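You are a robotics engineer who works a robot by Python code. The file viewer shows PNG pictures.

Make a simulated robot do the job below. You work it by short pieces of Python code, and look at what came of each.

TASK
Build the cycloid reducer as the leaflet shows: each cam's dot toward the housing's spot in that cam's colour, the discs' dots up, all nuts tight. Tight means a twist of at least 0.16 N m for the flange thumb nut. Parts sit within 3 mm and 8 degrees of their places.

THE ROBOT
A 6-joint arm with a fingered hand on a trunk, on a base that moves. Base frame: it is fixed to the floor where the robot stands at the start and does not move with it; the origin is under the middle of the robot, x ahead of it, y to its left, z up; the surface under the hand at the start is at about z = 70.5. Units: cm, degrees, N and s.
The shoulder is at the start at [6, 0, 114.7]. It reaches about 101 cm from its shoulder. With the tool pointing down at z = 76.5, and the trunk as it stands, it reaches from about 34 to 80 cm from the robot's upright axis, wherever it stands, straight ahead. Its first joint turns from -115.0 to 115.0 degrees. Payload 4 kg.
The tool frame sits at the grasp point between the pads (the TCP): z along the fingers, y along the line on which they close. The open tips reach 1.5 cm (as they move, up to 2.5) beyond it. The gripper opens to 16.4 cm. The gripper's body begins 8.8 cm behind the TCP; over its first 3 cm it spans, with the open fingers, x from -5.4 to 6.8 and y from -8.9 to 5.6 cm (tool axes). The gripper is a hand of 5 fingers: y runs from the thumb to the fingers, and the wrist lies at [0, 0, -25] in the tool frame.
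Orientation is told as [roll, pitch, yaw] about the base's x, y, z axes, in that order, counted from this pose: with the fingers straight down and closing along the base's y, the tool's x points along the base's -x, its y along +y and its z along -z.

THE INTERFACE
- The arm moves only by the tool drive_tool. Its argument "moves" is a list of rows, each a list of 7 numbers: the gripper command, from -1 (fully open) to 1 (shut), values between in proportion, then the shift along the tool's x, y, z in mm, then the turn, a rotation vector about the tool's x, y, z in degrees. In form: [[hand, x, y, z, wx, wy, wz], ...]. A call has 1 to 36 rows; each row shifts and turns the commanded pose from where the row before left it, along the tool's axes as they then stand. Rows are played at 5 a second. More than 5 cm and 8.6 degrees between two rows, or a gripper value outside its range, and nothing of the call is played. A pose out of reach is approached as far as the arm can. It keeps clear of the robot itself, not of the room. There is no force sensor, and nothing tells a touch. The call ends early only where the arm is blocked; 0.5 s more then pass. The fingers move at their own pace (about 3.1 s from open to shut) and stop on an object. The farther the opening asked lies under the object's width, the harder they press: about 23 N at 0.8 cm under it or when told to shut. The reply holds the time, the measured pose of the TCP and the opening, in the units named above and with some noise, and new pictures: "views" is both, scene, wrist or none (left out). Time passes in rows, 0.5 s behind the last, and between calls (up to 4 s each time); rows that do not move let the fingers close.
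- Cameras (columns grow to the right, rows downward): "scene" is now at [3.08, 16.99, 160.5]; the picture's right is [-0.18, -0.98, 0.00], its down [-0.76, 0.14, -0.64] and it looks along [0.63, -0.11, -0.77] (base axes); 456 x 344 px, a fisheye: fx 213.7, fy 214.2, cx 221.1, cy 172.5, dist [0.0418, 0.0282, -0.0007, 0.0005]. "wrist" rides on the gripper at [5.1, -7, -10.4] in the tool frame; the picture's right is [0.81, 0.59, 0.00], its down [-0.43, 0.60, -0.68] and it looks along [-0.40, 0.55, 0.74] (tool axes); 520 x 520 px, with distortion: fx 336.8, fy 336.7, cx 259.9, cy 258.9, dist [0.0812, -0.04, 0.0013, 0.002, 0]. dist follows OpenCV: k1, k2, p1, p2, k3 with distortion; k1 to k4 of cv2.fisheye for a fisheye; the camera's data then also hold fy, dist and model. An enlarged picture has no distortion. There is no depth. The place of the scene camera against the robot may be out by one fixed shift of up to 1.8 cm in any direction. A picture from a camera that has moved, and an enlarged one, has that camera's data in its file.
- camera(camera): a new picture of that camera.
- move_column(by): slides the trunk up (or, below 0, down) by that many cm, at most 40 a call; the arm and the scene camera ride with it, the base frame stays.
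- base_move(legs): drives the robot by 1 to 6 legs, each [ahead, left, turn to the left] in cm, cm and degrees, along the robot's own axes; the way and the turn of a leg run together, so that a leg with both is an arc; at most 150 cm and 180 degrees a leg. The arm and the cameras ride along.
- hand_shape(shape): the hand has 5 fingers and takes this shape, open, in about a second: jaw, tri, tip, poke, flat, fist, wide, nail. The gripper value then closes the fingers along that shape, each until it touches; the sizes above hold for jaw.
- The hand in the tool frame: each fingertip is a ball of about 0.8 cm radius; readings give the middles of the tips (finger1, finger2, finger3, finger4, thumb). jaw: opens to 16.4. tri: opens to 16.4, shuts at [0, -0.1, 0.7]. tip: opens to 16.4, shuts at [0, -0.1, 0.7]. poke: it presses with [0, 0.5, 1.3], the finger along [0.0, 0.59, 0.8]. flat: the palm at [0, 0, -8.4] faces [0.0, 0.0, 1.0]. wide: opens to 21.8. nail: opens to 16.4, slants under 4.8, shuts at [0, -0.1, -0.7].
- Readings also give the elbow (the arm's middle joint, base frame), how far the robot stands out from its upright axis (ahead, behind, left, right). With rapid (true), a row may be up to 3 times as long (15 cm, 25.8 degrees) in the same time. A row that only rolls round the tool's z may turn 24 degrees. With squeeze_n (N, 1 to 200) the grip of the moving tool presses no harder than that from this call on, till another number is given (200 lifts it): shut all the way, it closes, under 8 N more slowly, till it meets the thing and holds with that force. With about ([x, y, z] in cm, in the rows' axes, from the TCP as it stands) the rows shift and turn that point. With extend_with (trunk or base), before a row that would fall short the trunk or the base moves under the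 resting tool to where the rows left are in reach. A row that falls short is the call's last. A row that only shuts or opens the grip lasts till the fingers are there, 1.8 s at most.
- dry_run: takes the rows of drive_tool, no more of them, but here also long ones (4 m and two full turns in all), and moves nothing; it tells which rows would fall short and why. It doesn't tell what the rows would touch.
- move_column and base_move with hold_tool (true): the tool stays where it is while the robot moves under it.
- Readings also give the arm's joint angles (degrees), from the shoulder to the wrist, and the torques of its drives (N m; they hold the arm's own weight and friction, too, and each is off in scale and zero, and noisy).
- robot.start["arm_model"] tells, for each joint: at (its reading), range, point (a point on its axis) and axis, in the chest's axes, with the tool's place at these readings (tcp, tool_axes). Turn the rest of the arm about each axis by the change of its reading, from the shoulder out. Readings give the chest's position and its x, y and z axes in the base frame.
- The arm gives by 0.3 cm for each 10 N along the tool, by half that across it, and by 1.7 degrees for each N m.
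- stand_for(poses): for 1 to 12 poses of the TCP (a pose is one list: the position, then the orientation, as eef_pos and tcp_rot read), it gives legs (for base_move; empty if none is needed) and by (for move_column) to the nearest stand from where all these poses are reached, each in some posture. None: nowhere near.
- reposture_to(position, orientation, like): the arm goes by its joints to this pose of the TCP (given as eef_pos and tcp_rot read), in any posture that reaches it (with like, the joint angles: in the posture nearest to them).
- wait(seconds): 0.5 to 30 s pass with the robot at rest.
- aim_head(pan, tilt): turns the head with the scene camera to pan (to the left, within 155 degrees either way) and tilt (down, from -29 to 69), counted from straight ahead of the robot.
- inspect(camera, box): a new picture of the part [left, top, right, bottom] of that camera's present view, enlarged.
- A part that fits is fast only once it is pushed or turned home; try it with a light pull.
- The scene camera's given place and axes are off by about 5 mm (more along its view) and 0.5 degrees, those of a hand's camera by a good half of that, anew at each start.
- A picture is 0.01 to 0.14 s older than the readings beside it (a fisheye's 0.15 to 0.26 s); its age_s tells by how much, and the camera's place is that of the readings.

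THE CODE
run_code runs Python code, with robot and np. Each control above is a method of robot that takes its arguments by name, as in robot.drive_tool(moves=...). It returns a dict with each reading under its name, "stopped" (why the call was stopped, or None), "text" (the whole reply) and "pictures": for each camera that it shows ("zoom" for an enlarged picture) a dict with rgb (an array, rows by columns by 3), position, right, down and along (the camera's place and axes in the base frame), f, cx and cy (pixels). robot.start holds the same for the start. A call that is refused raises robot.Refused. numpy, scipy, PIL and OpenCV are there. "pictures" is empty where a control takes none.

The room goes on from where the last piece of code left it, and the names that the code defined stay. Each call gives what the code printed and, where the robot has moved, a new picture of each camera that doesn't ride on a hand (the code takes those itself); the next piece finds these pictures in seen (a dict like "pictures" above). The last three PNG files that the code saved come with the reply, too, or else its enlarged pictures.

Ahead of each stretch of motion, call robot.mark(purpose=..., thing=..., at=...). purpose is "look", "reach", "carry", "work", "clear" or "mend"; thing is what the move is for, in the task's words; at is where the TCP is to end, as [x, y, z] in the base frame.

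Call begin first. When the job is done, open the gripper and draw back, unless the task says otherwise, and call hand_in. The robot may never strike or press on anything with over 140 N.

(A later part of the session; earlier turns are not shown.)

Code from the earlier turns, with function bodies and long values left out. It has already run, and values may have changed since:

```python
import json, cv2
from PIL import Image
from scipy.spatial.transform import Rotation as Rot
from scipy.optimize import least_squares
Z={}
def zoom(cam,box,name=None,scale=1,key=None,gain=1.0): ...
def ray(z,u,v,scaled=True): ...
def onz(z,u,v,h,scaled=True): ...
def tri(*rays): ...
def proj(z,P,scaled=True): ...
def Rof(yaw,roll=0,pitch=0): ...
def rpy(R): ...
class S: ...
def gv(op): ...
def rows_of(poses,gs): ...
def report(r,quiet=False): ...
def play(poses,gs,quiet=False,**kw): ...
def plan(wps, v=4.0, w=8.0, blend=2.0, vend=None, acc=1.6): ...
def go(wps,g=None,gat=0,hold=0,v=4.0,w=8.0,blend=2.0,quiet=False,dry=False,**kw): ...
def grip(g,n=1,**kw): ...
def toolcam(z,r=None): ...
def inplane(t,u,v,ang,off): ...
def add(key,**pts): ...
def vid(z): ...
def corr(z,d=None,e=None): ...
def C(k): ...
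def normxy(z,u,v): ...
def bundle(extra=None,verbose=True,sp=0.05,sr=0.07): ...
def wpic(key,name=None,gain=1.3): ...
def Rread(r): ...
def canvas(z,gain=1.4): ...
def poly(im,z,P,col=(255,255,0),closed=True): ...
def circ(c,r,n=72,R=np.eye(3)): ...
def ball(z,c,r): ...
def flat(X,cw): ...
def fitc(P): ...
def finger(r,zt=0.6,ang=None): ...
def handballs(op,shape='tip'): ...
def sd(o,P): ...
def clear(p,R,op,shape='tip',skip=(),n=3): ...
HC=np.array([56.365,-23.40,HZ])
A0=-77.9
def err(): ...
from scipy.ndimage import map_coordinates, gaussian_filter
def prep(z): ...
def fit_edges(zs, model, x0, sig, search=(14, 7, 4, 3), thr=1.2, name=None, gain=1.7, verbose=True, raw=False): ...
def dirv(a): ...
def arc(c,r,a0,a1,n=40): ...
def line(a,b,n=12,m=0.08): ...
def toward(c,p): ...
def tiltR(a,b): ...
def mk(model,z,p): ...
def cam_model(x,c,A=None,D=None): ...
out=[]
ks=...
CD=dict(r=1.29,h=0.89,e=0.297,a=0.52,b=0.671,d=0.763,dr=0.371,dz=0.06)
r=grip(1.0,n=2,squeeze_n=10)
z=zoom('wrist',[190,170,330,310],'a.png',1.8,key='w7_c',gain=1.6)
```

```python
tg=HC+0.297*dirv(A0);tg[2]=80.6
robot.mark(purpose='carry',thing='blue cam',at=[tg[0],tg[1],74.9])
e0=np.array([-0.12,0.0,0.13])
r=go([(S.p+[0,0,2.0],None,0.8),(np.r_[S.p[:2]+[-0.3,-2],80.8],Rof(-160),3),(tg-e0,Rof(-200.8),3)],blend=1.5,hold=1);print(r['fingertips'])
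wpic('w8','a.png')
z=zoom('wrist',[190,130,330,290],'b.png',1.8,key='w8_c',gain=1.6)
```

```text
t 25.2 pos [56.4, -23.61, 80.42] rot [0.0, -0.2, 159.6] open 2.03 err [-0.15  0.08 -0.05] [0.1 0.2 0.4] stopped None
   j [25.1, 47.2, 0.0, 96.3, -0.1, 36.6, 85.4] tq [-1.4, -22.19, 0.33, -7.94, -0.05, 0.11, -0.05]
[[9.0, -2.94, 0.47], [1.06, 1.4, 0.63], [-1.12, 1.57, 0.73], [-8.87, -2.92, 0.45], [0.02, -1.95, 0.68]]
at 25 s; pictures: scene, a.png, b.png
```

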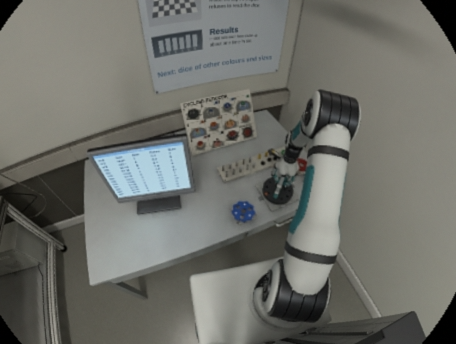

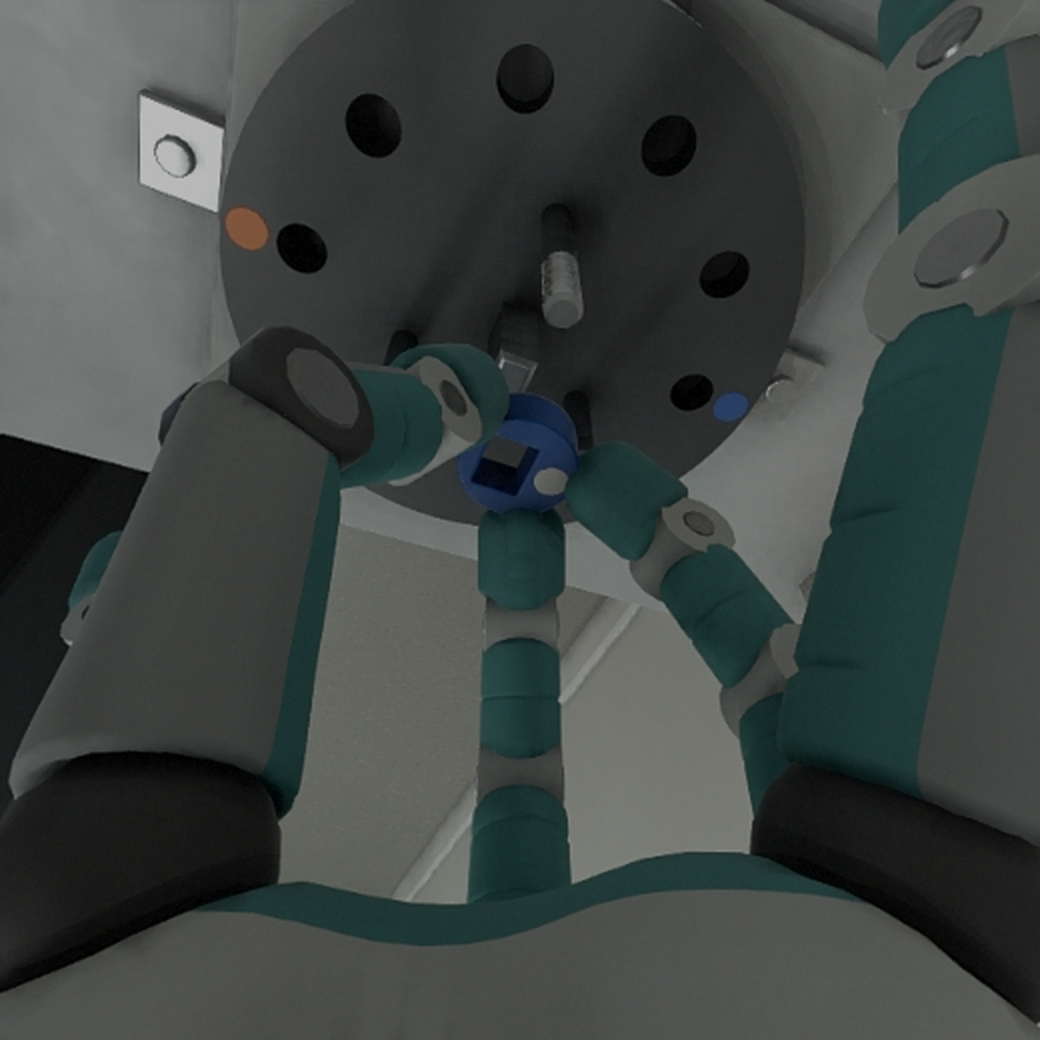

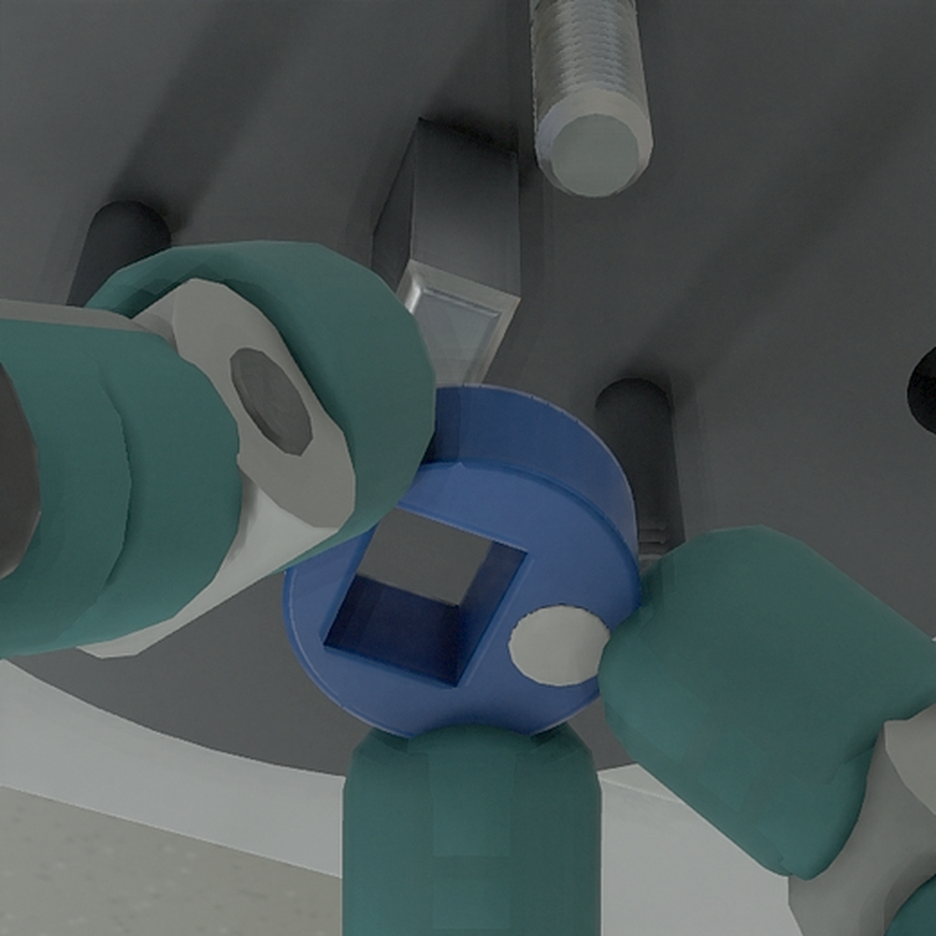

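```python
zh=zoom('wrist',[105,0,405,300],None,2,key='w8_h')
HD=dict(R=5.77,hr=0.53,Rs=3.07,sh=5.04,sr=0.29,Ro=7.75,Rp=7.1,pr=0.46,qa=0.495,qb=0.645,qh=2.67)
def housing_model(x,c,D=None,holes=range(10),studs=(0,1,2),shaft=True,rim=True,spots=(0,1),A=None):
    # x: centre of top xyz, blue angle, tilt x, tilt y
    D=D or HD;a=x[3];L=[arc(D['R']*dirv(a+36*i),D['hr'],0,360,20) for i in holes]
    L+=[arc(D['Rs']*dirv(a+90+120*i)+[0,0,D['sh']],D['sr'],0,360,20) for i in studs]
    L+=[arc(D['Rp']*dirv(a+180*i)+[0,0,0.03],D['pr'],0,360,20) for i in spots]
    if rim:L+=[arc([0,0,0],D['Ro'],A+100,A+260,40)]
    if shaft:
        q=[D['qa']*s*dirv(a)+D['qb']*t*dirv(a+90)+[0,0,D['qh']] for s,t in((1,1),(-1,1),(-1,-1),(1,-1))];L+=[line(q[i-1],q[i],10) for i in range(4)]
    T=tiltR(x[4],x[5]);return [P@T.T+x[:3] for P in L]
ks=list(HD);outs=[]
for keys,nm in ((['w0_h','w0_shaft'],'a.png'),(['w5_h','w5_s'],None),(['w8_h','w8_c'],'b.png')):
    A=toward(C(keys[0]),HC)
    x=fit_edges([Z[k] for k in keys],lambda x,c:housing_model(x,c,A=A),list(HC)+[A0,0,0],[1,1,1,3,1,1],search=(25,14,7,4))
    x=fit_edges([Z[k] for k in keys],lambda x,c:housing_model(x[:6],c,dict(zip(ks,[5.77]+list(x[6:]))),A=A),list(x)+list(HD.values())[1:],[1,1,1,3,1,1]+[0.1]*10,search=(5,3,3),name=nm);outs.append(x[6:])
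print(ks[1:])
```

```text
fit [ 56.232 -23.442  73.645 -78.036  -0.146   0.424] n 380 of 760 inl 200 med 0.86
fit [ 56.388 -23.396  73.317 -77.934   0.061  -0.037   0.629   3.083   5.084   0.295   7.753   7.112   0.507   0.502   0.649   2.668] n 451 of 760 inl 441 med 0.07
fit [ 56.401 -23.415  73.363 -77.503   0.048  -0.228] n 379 of 760 inl 201 med 0.92
fit [ 56.364 -23.461  73.296 -78.023  -0.025   0.061   0.626   3.083   5.083   0.294   7.75    7.125   0.511   0.535   0.649   2.689] n 411 of 760 inl 382 med 0.13
fit [ 56.568 -23.315  73.667 -77.912   0.075  -0.369] n 254 of 760 inl 152 med 0.6
fit [ 56.436 -23.385  73.45  -78.018   0.046   0.095   0.627   3.075   5.056   0.296   7.756   7.108   0.501   0.498   0.65    2.672] n 288 of 760 inl 266 med 0.11
['hr', 'Rs', 'sh', 'sr', 'Ro', 'Rp', 'pr', 'qa', 'qb', 'qh']
at 25 s; pictures: a.png, b.png
```

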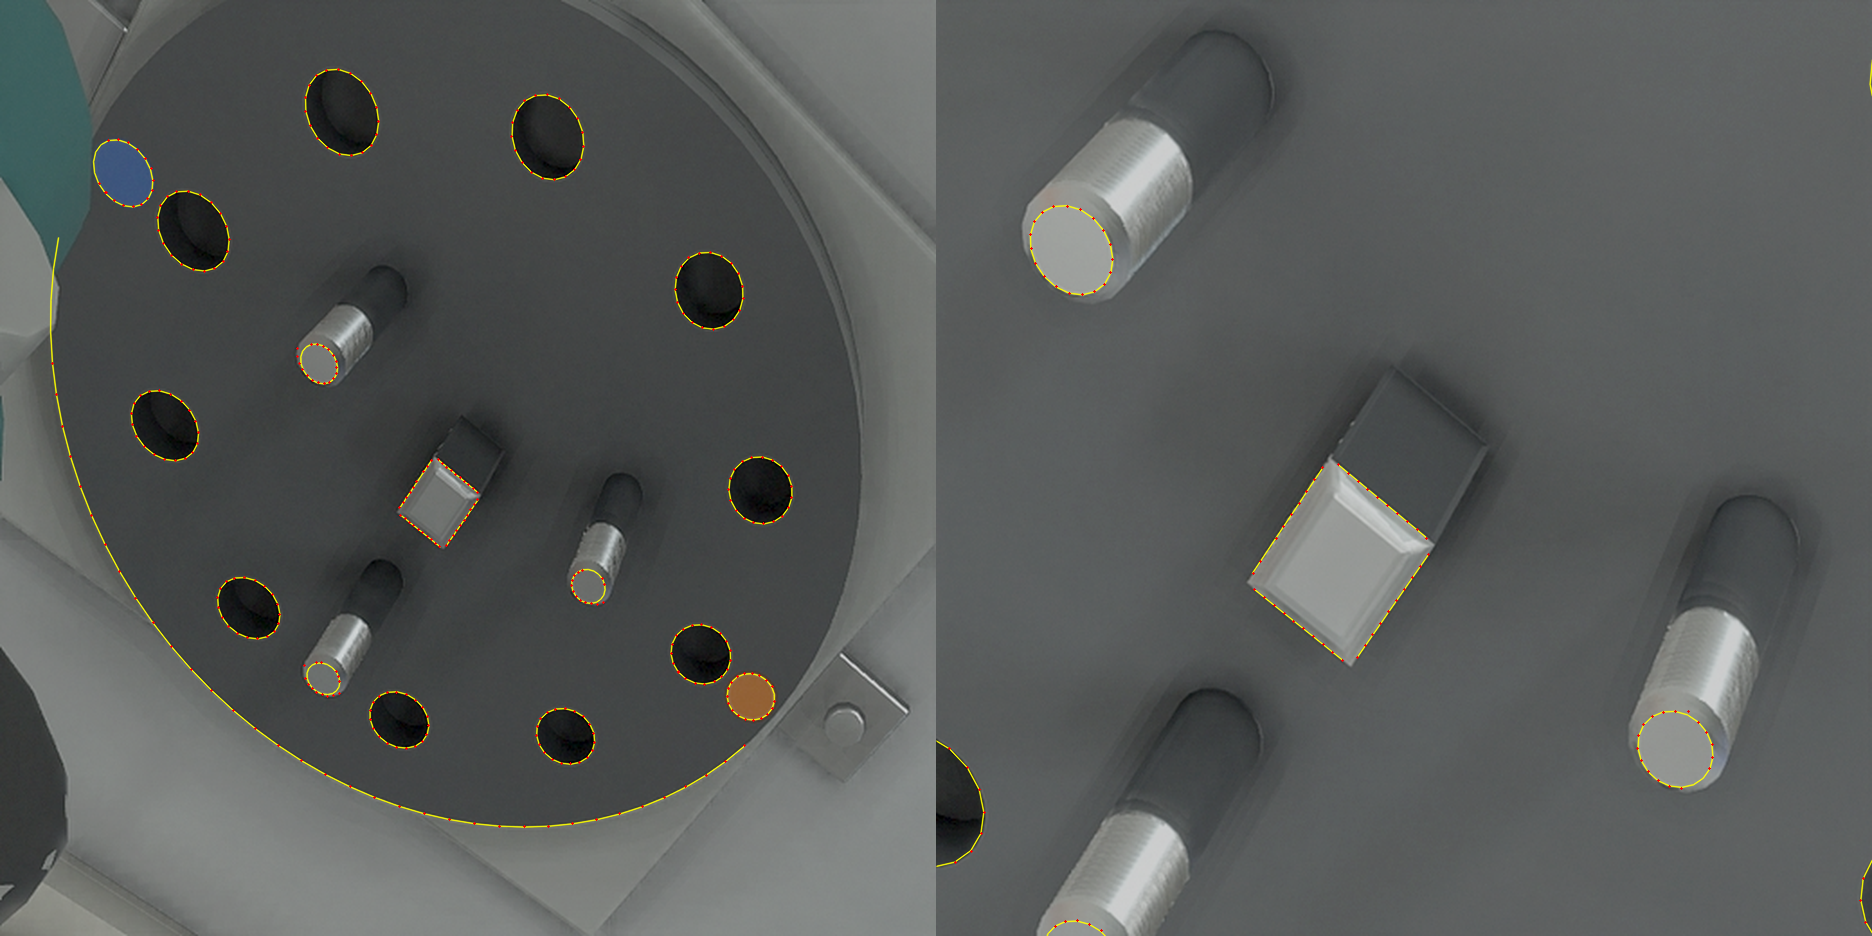

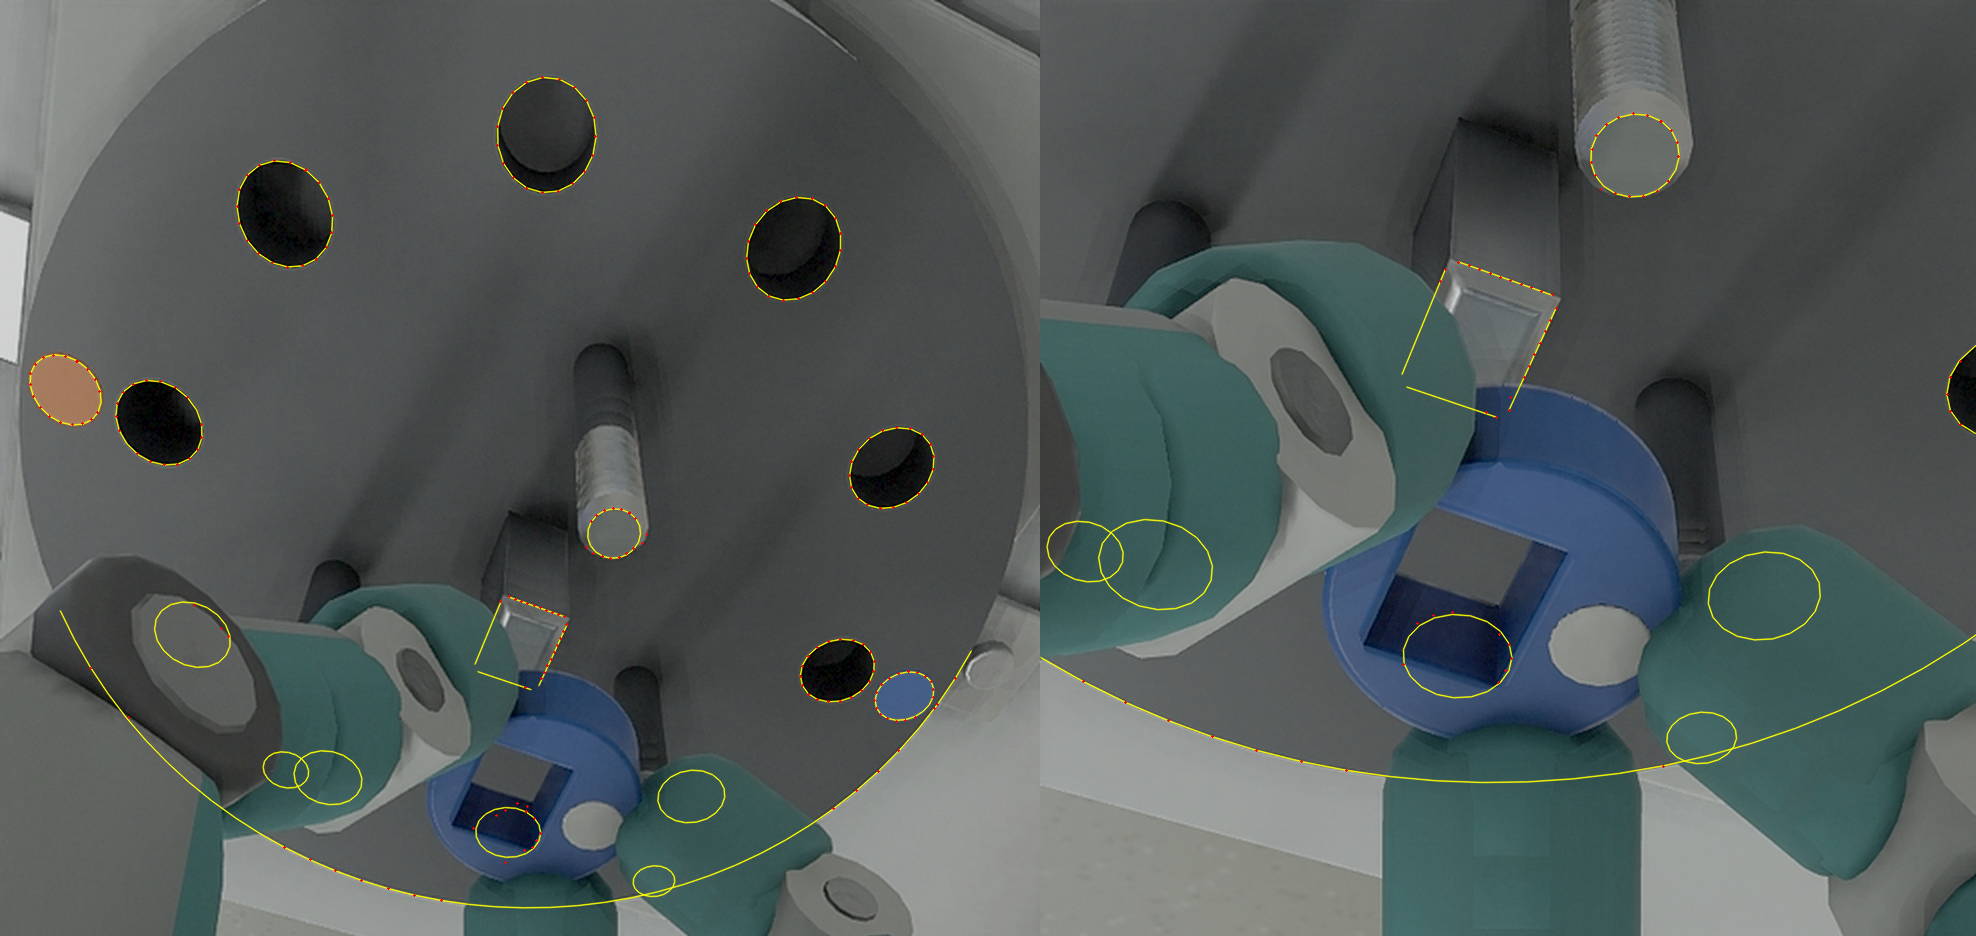

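```python
HD=dict(R=5.77,hr=0.628,Rs=3.08,sh=5.075,sr=0.295,Ro=7.753,Rp=7.11,pr=0.505,qa=0.5,qb=0.65,qh=2.67);A0=-78.0
def fit_housing(keys,name=None,x0=None,search=(20,10,5,3,3),**kw):
    A=toward(C(keys[0]),HC)
    return fit_edges([Z[k] for k in keys],lambda x,c:housing_model(x,c,A=A,**kw),list(HC)+[A0,0,0] if x0 is None else x0,[1,1,1,3,.5,.5],search=search,name=name)
xh=fit_housing(['w8_h','w8_c'])
z=Z['w8_c'];xc=fit_edges(z,mk(cam_model,z,[56.4,-23.6,79.7]),[56.42,-23.62,79.7,-77.5,0,0],[1,1,1,10,8,8],search=(25,14,7,4,3),name='b.png')
def cam_rel(xc,xh):
    T=tiltR(xc[4],xc[5]);hb=xc[:3]+T@(-CD['e']*dirv(xc[3])+[0,0,-CD['h']]);d=tiltR(xh[4],xh[5]).T@(hb-xh[:3])
    print('hole bottom rel. housing',d.round(3),'angle',round(xc[3]-xh[3],2),'tilt',(xc[4:]-xh[4:]).round(2));return hb,d
hb,d=cam_rel(xc,xh)
```

```text
fit [ 56.435 -23.386  73.449 -78.001   0.004   0.12 ] n 283 of 760 inl 259 med 0.11
fit [ 56.677 -23.531  79.946 -78.112   0.403  -0.733] n 110 of 172 inl 102 med 0.35
hole bottom rel. housing [0.181 0.153 5.609] angle -0.11 tilt [ 0.4  -0.85]
at 25 s; pictures: b.png
```

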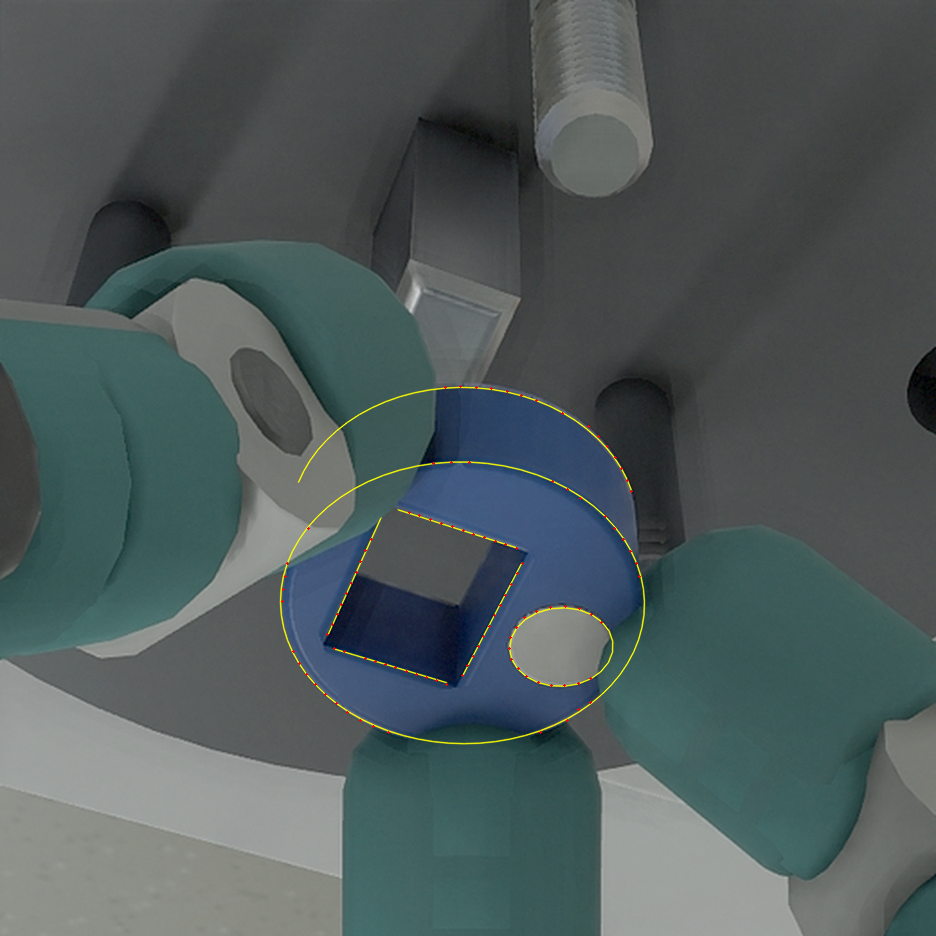

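```python
r=go([(S.p+[-d[0],-d[1],-0.8],None,1.0),(S.p+[-d[0],-d[1],3.1-d[2]],None,1.0)],blend=0.4,hold=1);print(r['fingertips'])
def camcheck(k,name='b.png',show=True):
    global xh,xc,d
    zoom('wrist',[95,0,425,330],None,2,key=k+'_h');z=zoom('wrist',[190,150,330,290],None,1.8,key=k+'_c')
    xh=fit_housing([k+'_h'],name='a.png' if show else None,shaft=False)
    Rm=Rread(S.last);p=np.array(S.last['eef_pos'])+Rm@S.held
    xc=fit_edges(z,mk(cam_model,z,p),list(p)+[S.last['tcp_rot'][2]+S.helda,0,0],[1,1,1,10,8,8],search=(20,10,6,4,3),name=name if show else None)
    S.held=Rm.T@(xc[:3]-S.last['eef_pos']);S.helda=xc[3]-S.last['tcp_rot'][2];xc[3]=(xc[3]+180)%360-180
    hb,d=cam_rel(xc,xh);print('in hand',S.held)
S.held=np.array([0.232,-0.171,0.47]);S.helda=-78.1-159.6
camcheck('w9')
```

```text
t 26.3 pos [56.17, -23.87, 78.22] rot [-0.1, -0.2, 159.6] open 2.03 err [-0.2  -0.03  0.26] [0.2 0.2 0.4] stopped None
   j [25.5, 49.9, 0.0, 95.8, -0.1, 34.5, 85.0] tq [-1.63, -22.41, 0.19, -7.68, 0.02, 0.08, -0.04]
[[9.0, -2.94, 0.47], [1.06, 1.4, 0.63], [-1.12, 1.57, 0.73], [-8.87, -2.92, 0.45], [0.02, -1.95, 0.68]]
fit [ 56.408 -23.535  73.445 -77.895  -0.031   0.067] n 235 of 340 inl 224 med 0.09
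fit [ 56.36  -23.912  77.633 -78.196   0.629  -0.652] n 99 of 172 inl 84 med 0.35
hole bottom rel. housing [-0.103 -0.078  3.3  ] angle -0.3 tilt [ 0.66 -0.72]
in hand [ 0.194 -0.026  0.587]
at 26 s; pictures: scene, a.png, b.png
```

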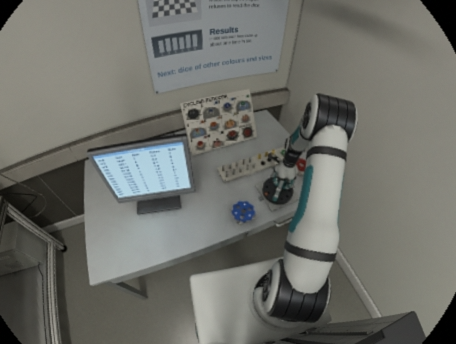

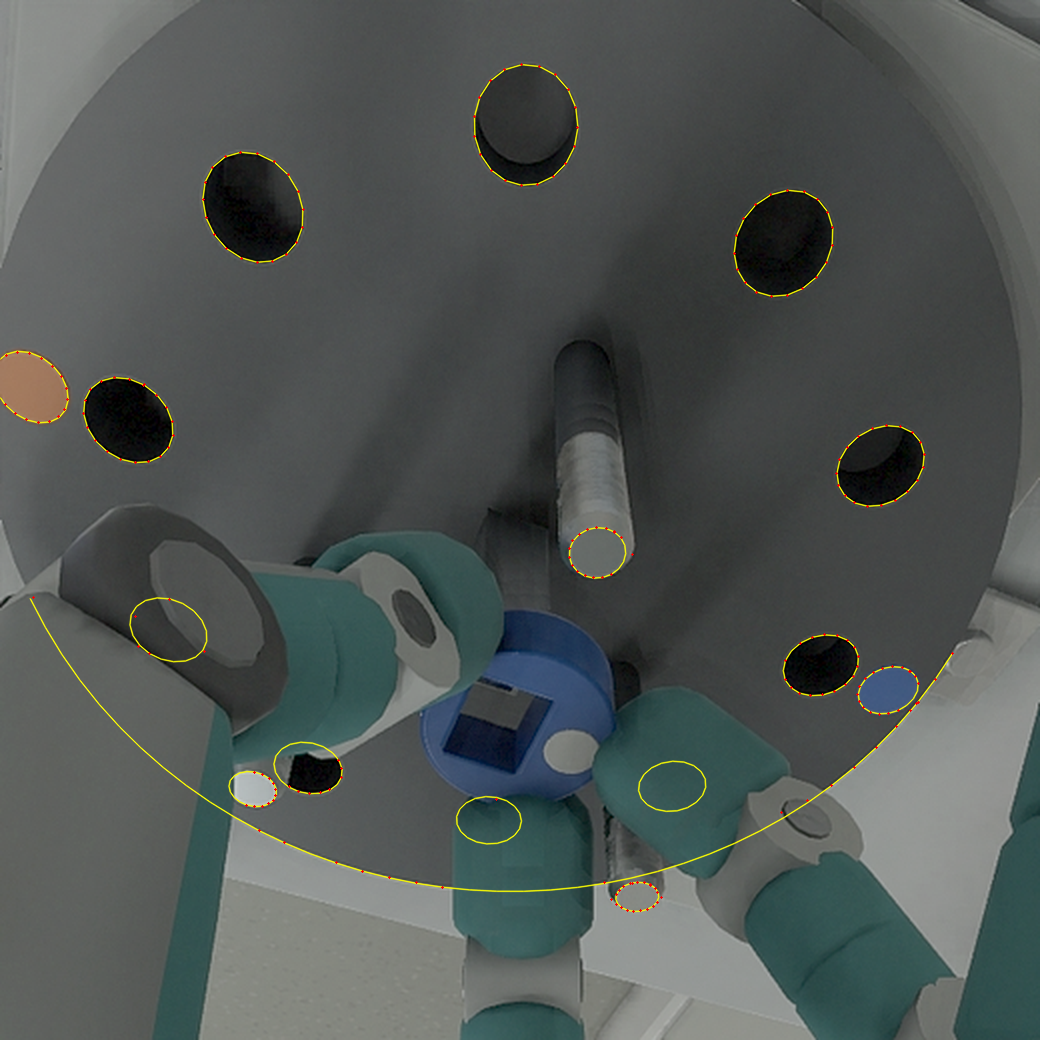

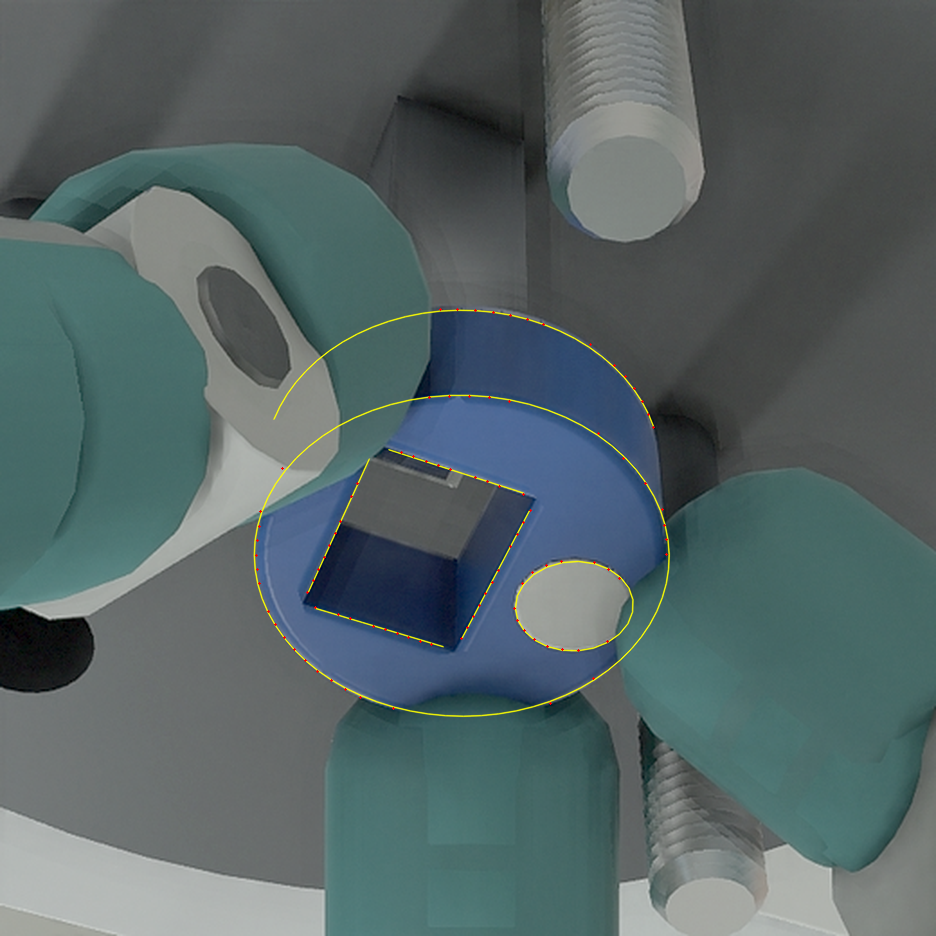

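```python
def incam(z,p):
    c=corr(z);return np.array([c['right'],c['down'],c['along']])@(np.array(p)-c['position'])
print(incam(Z['w9_c'],xc[:3]),incam(Z['w8_c'],[56.677,-23.531,79.946]),Z['w9_c']['position'],Z['w9_c']['age_s'])
camcheck('w9b',show=False);print(Z['w9b_c']['position'],Z['w9b_c']['age_s'],robot.camera(camera='wrist')['taken'])
```

```text
[-0.041 -1.008 14.088] [-0.045 -1.008 14.104] [ 63.58 -19.13  88.59] 0.093
fit [ 56.408 -23.534  73.445 -77.9    -0.027   0.065] n 237 of 340 inl 226 med 0.09
fit [ 56.355 -23.915  77.626 -78.189   0.639  -0.676] n 103 of 172 inl 87 med 0.38
hole bottom rel. housing [-0.107 -0.081  3.293] angle -0.29 tilt [ 0.67 -0.74]
in hand [ 0.191 -0.022  0.593]
[ 63.58 -19.13  88.59] 0.093
at 26 s; pictures: 077_zoom.png, 078_zoom.png
```

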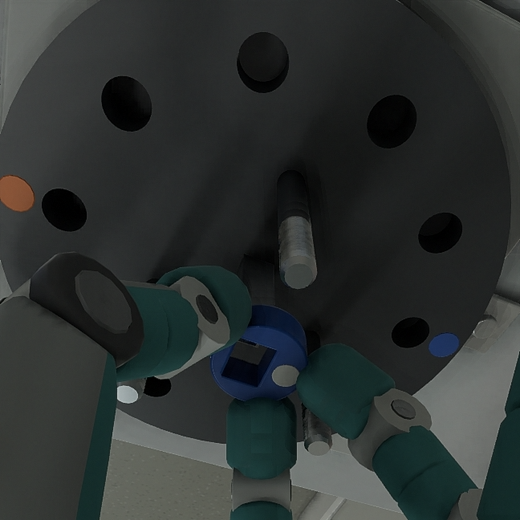

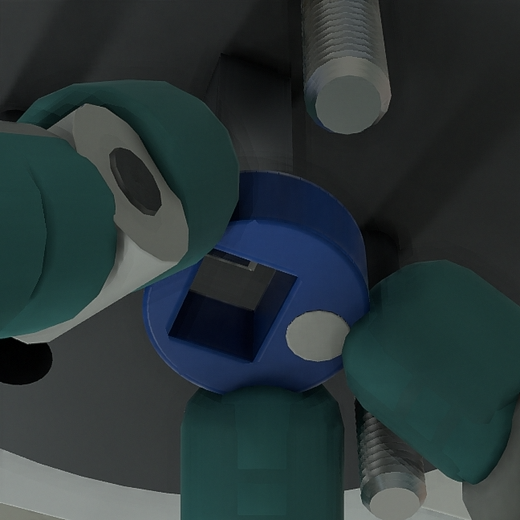

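```python
r=go([(S.p+[-d[0],-d[1],-0.3],None,0.4),(S.p+[-d[0],-d[1],2.35-d[2]],None,0.4)],blend=0.1);print(r['fingertips'])
camcheck('w10')
```

```text
t 27.4 pos [56.23, -23.77, 77.33] rot [0.0, -0.2, 159.1] open 2.03 err [-0.24 -0.01  0.31] [ 0.1  0.2 -0.1] stopped None
   j [25.3, 51.1, 0.0, 95.1, 0.0, 33.9, 85.6] tq [-1.06, -22.39, 0.09, -7.03, -0.15, 0.1, -0.05]
[[9.0, -2.94, 0.47], [1.06, 1.4, 0.63], [-1.02, 1.54, 0.58], [-8.87, -2.92, 0.45], [0.02, -1.95, 0.68]]
fit [ 56.396 -23.561  73.136 -77.985  -0.103  -0.075] n 227 of 340 inl 215 med 0.11
fit [ 56.522 -23.827  76.452 -78.791   0.894  -0.223] n 106 of 172 inl 91 med 0.43
hole bottom rel. housing [0.075 0.035 2.43 ] angle -0.81 tilt [ 1.   -0.15]
in hand [ 0.296 -0.051  0.877]
at 27 s; pictures: scene, a.png, b.png
```

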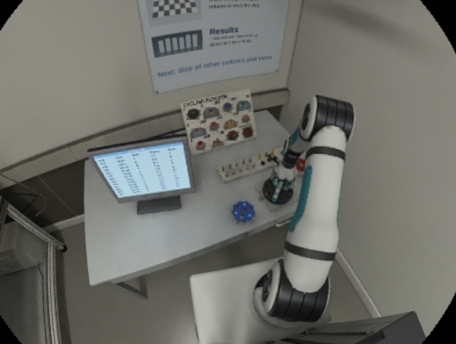

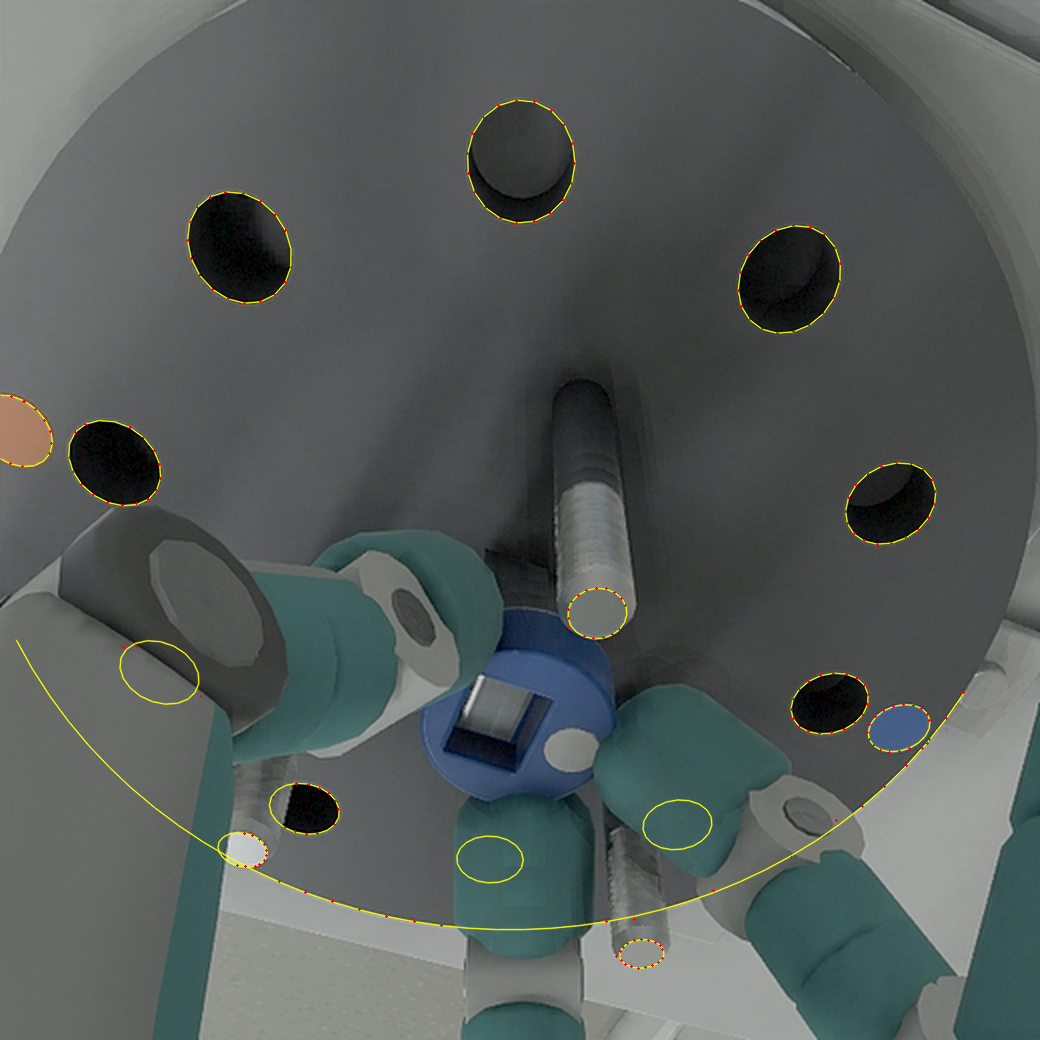

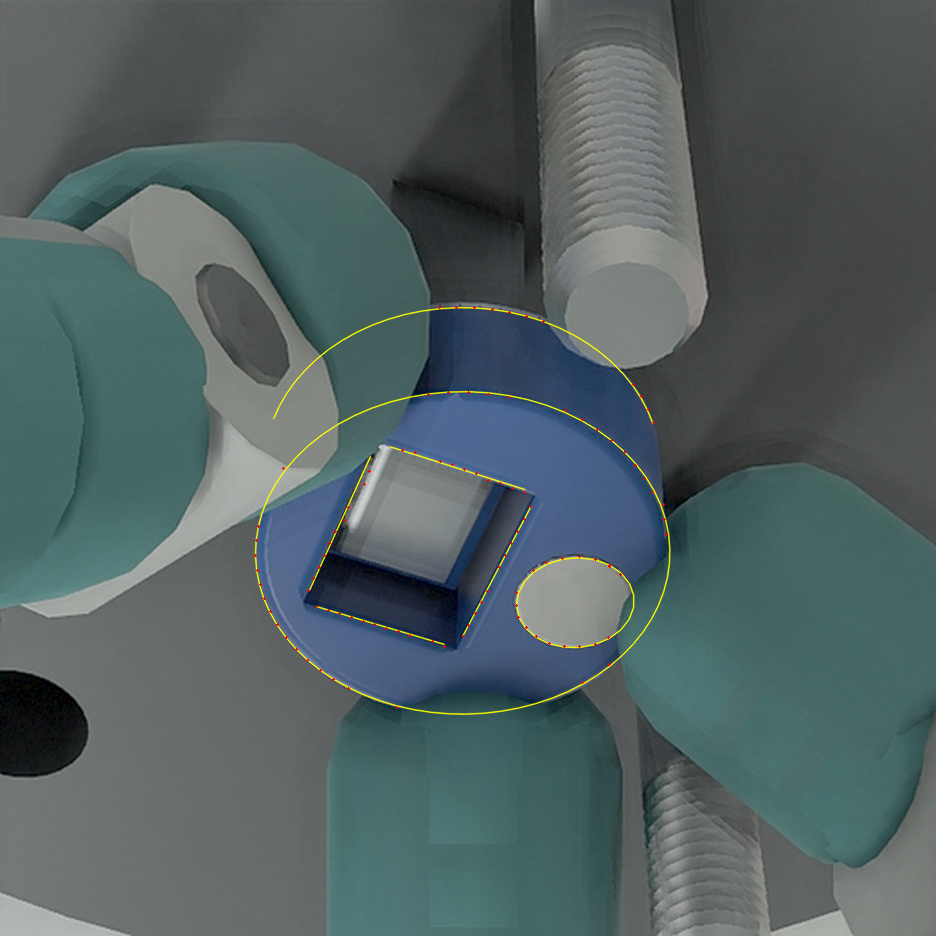

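```python
CD={k:v*1.007 for k,v in CD.items()}
r=go([(S.p+[0,0,-2.4],None,0.6)]);print(r['fingertips'])
camcheck('w11')
```

```text
t 28.6 pos [56.38, -23.64, 75.07] rot [0.0, -0.2, 159.1] open 2.01 err [-0.09  0.12  0.45] [ 0.1  0.2 -0.1] stopped None
   j [25.3, 53.9, 0.0, 93.9, 0.0, 32.3, 85.6] tq [-0.49, -18.85, 0.13, -5.61, 0.03, -0.24, -0.1]
[[8.84, -2.95, 0.51], [1.04, 1.37, 0.76], [-1.1, 1.47, 0.67], [-8.87, -2.92, 0.45], [0.0, -1.82, 0.74]]
fit [ 56.433 -23.555  73.354 -77.962  -0.106   0.033] n 194 of 340 inl 186 med 0.12
fit [ 56.673 -23.854  73.967 -81.478  -3.521  12.387] n 72 of 172 inl 39 med 0.9
hole bottom rel. housing [ 0.003 -0.057 -0.27 ] angle -3.52 tilt [-3.41 12.35]
in hand [0.354 0.095 1.102]
at 29 s; pictures: scene, a.png, b.png
```

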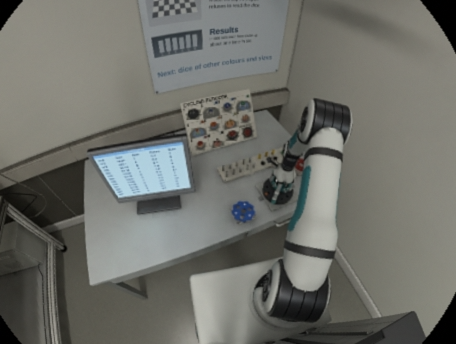

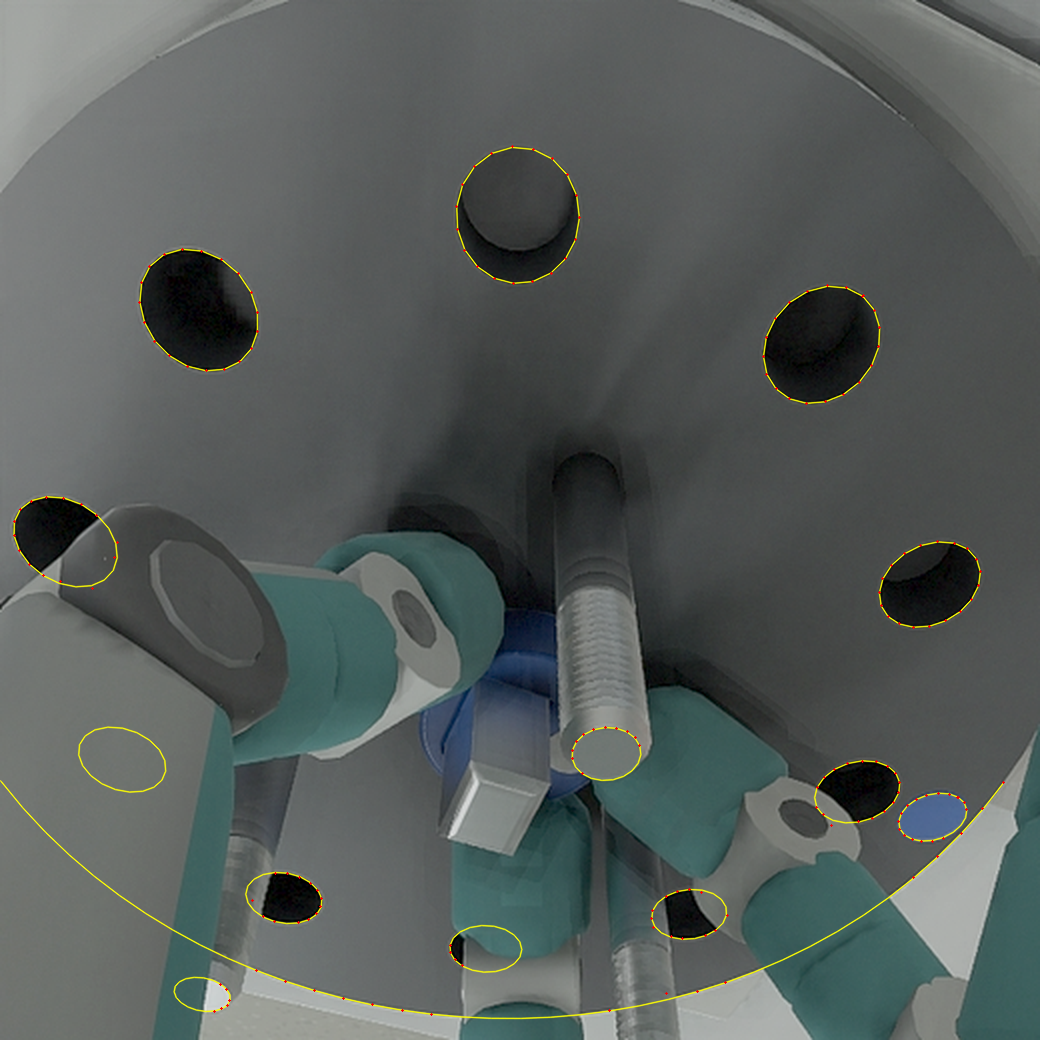

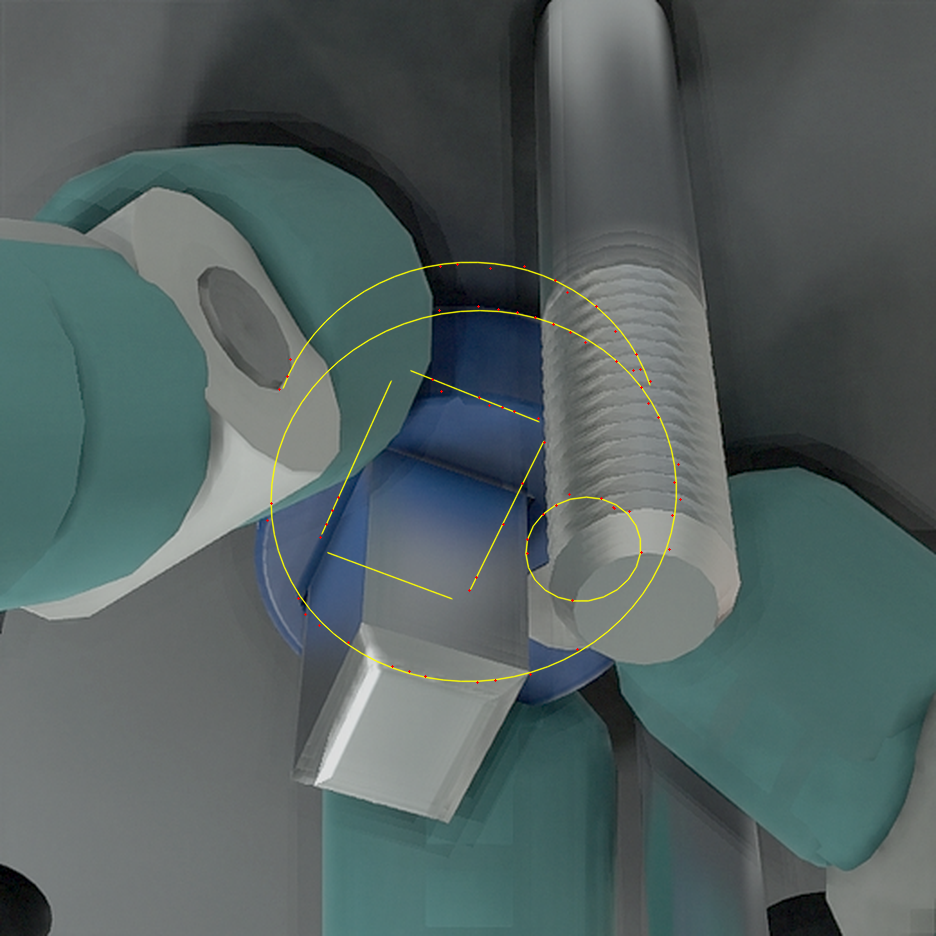

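```python
DD=dict(rp=0.65,ch=1.33,Rh=3.08,hh=1.03,Rd=3.55,dr=0.4,th=0.8,dz=0.05)
def cyc(t,rp,ph=0):
    R,e=5.77,0.3;P=np.stack([R*np.cos(t)-e*np.cos(10*t),R*np.sin(t)-e*np.sin(10*t)],1);T=np.stack([-R*np.sin(t)+10*e*np.sin(10*t),R*np.cos(t)-10*e*np.cos(10*t)],1)
    T/=np.linalg.norm(T,axis=1)[:,None];P=P+rp*np.stack([-T[:,1],T[:,0]],1);c,s=np.cos(np.radians(ph)),np.sin(np.radians(ph))
    return np.c_[P@np.array([[c,s],[-s,c]]),np.zeros(len(t))]
def disc_model(x,c,A=None,D=None,ph=0,low=True):
    # x: top centre, angle (as the housing's blue angle when in place), tilt; ph 0 blue, 180 orange
    D=D or DD;a=x[3];L=[cyc(np.linspace(0,2*np.pi,181),D['rp'],a+ph),arc([0,0,0],D['ch'],0,360,40)]
    L+=[arc(D['Rh']*dirv(a+90+120*i),D['hh'],0,360,30) for i in range(3)]
    L+=[arc(D['Rd']*dirv(a+30+120*i)+[0,0,D['dz']],D['dr'],0,360,20) for i in range(3)]
    if low:
        a0=A[1];L+=[cyc(np.radians(np.linspace(-45,45,40)+A[0]-a0-ph),D['rp'],a+ph)-[0,0,D['th']]]
    T=tiltR(x[4],x[5]);return [P@T.T+x[:3] for P in L]
z=Z['w0_bd'];c=corr(z);p=onz(c,503,495,73.6);print(p,[np.degrees(np.arctan2(*(onz(c,*q,73.6)-p)[1::-1])) for q in [(398,376),(686,459),(428,638),(599,315),(299,537),(616,623)]])
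A=(toward(c,p),-53);ks=list(DD)
x=fit_edges(z,lambda x,c:disc_model(x,c,A),list(p)+[-53,0,0],[1,1,1,10,.3,.3])
x=fit_edges(z,lambda x,c:disc_model(x[:6],c,A,dict(zip(ks,x[6:]))),list(x)+list(DD.values()),[1,1,1,10,.3,.3]+[.1]*8,search=(8,5,3,3),name='a.png');print(ks)
```

```text
[47.994 -3.372 73.6  ] [np.float64(-83.12143762704348), np.float64(157.12596133987165), np.float64(37.14589086802762), np.float64(-143.2600242564163), np.float64(-22.263659270976863), np.float64(96.89094109077942)]
fit [ 48.044  -3.204  73.385 -52.911   0.02    0.038] n 383 of 411 inl 358 med 0.17
fit [ 48.041  -3.217  73.408 -52.913   0.044   0.036   0.656   1.337   3.098   1.047   3.562   0.394   0.797   0.025] n 395 of 411 inl 385 med 0.1
['rp', 'ch', 'Rh', 'hh', 'Rd', 'dr', 'th', 'dz']
at 29 s; pictures: a.png
```

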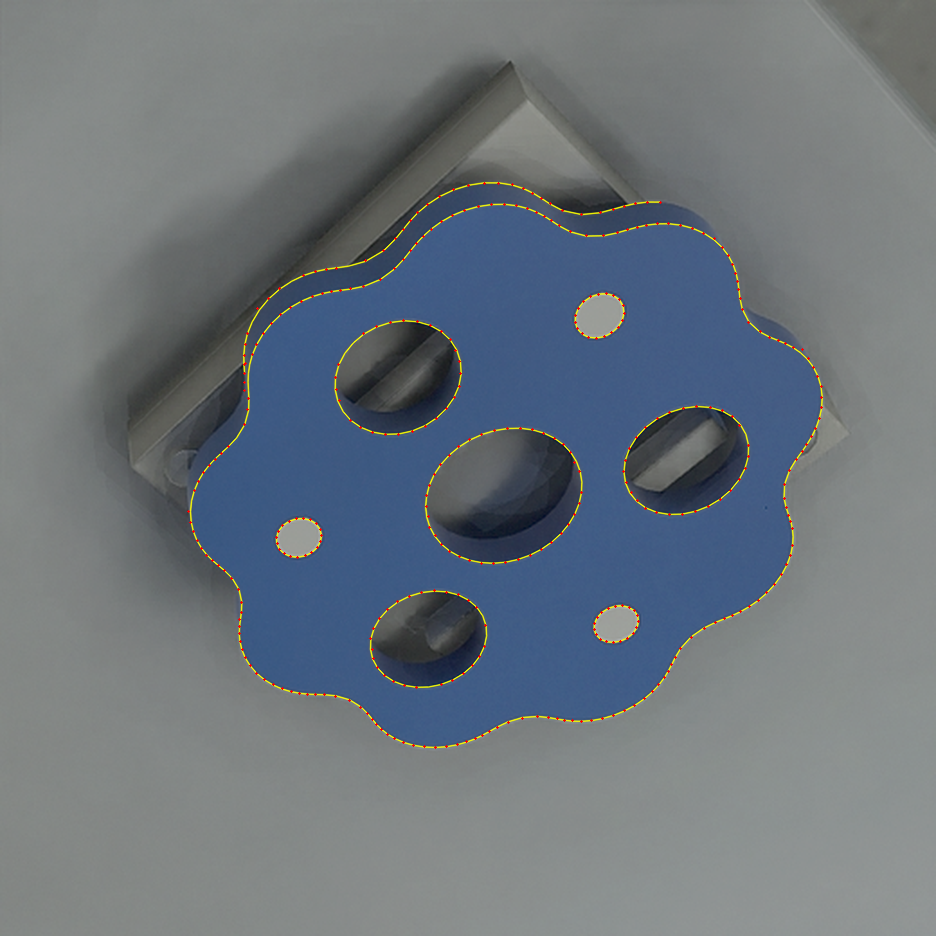

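```python
DD=dict(rp=0.656,ch=1.336,Rh=3.095,hh=1.046,Rd=3.56,dr=0.394,th=0.8,dz=0.025)
robot.mark(purpose='clear',thing='blue cam',at=[S.p[0],S.p[1],80.5])
r=play([(S.p+[0,0,0.15],S.R.copy()),(S.p+[0,0,0.2],S.R.copy())],[gv(3.5)]*2,squeeze_n=200);print(r['fingertips'])
r=go([(S.p+[0,0,5.6],None,2.0)],quiet=True)
wpic('w12');zoom('wrist',[190,100,330,240],'b.png',1.8,key='w12_c',gain=1.6);zoom('wrist',[95,0,425,330],None,2,key='w12_h')
bd=np.array([48.04,-3.25,73.45]);yw=-182.9
pk=bd+0.35*dirv(yw-90)
robot.mark(purpose='reach',thing='blue disc',at=[pk[0],pk[1],73.9])
e0=np.array([-0.15,0.0,0.2])
r=go([(S.p+[-4,10,0.8],Rof(-192),3),(np.r_[pk[:2],80.0]-e0,Rof(yw),3),(np.r_[pk[:2],76.5]-e0,Rof(yw),2)],g=gv(11.6),blend=2.5);print(r['fingertips'])
wpic('w13','a.png')
xh=fit_housing(['w12_h'],shaft=False)
p=xh[:3]+0.3*dirv(A0)+[0,0,0.9];z=Z['w12_c']
xc=fit_edges(z,lambda x,c:cam_model(x,c,toward(corr(z),p))[:2],list(p)+[A0,0,0],[1,1,1,1,.3,.3],search=(8,5,3),name='c.png');cam_rel(xc,xh)
```

```text
t 29.5 pos [56.39, -23.64, 75.07] rot [0.0, -0.2, 159.1] open 2.43 err [-0.08  0.12  0.25] [ 0.1  0.2 -0.1] stopped None
   j [25.3, 53.9, 0.0, 93.8, 0.0, 32.4, 85.7] tq [-1.25, -21.42, 0.09, -6.24, -0.01, -0.11, -0.08]
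[[8.84, -2.95, 0.51], [1.24, 1.6, 0.76], [-1.19, 1.64, 0.71], [-8.88, -2.94, 0.48], [0.0, -1.99, 0.74]]
t 34.3 pos [48.14, -2.91, 76.33] rot [0.1, -0.1, 177.2] open 11.4 err [-0.07 -0.01  0.03] [-0.1  0.1  0.1] stopped None
   j [4.0, 40.9, 0.0, 121.3, -0.1, 17.8, 89.1] tq [-0.88, -18.93, 0.16, -4.77, 0.02, -0.08, -0.11]
[[11.2, -3.66, -1.16], [3.79, 5.32, 0.66], [-3.92, 5.29, 0.71], [-11.28, -3.62, -1.1], [0.07, -6.56, 0.65]]
fit [ 56.364 -23.649  73.245 -77.984   0.025   0.029] n 219 of 340 inl 210 med 0.09
fit [ 56.435 -23.944  74.294 -78.      0.261   0.012] n 58 of 100 inl 50 med 0.36
hole bottom rel. housing [0.009 0.001 0.154] angle -0.02 tilt [ 0.24 -0.02]
at 34 s; pictures: scene, b.png, a.png, c.png
```

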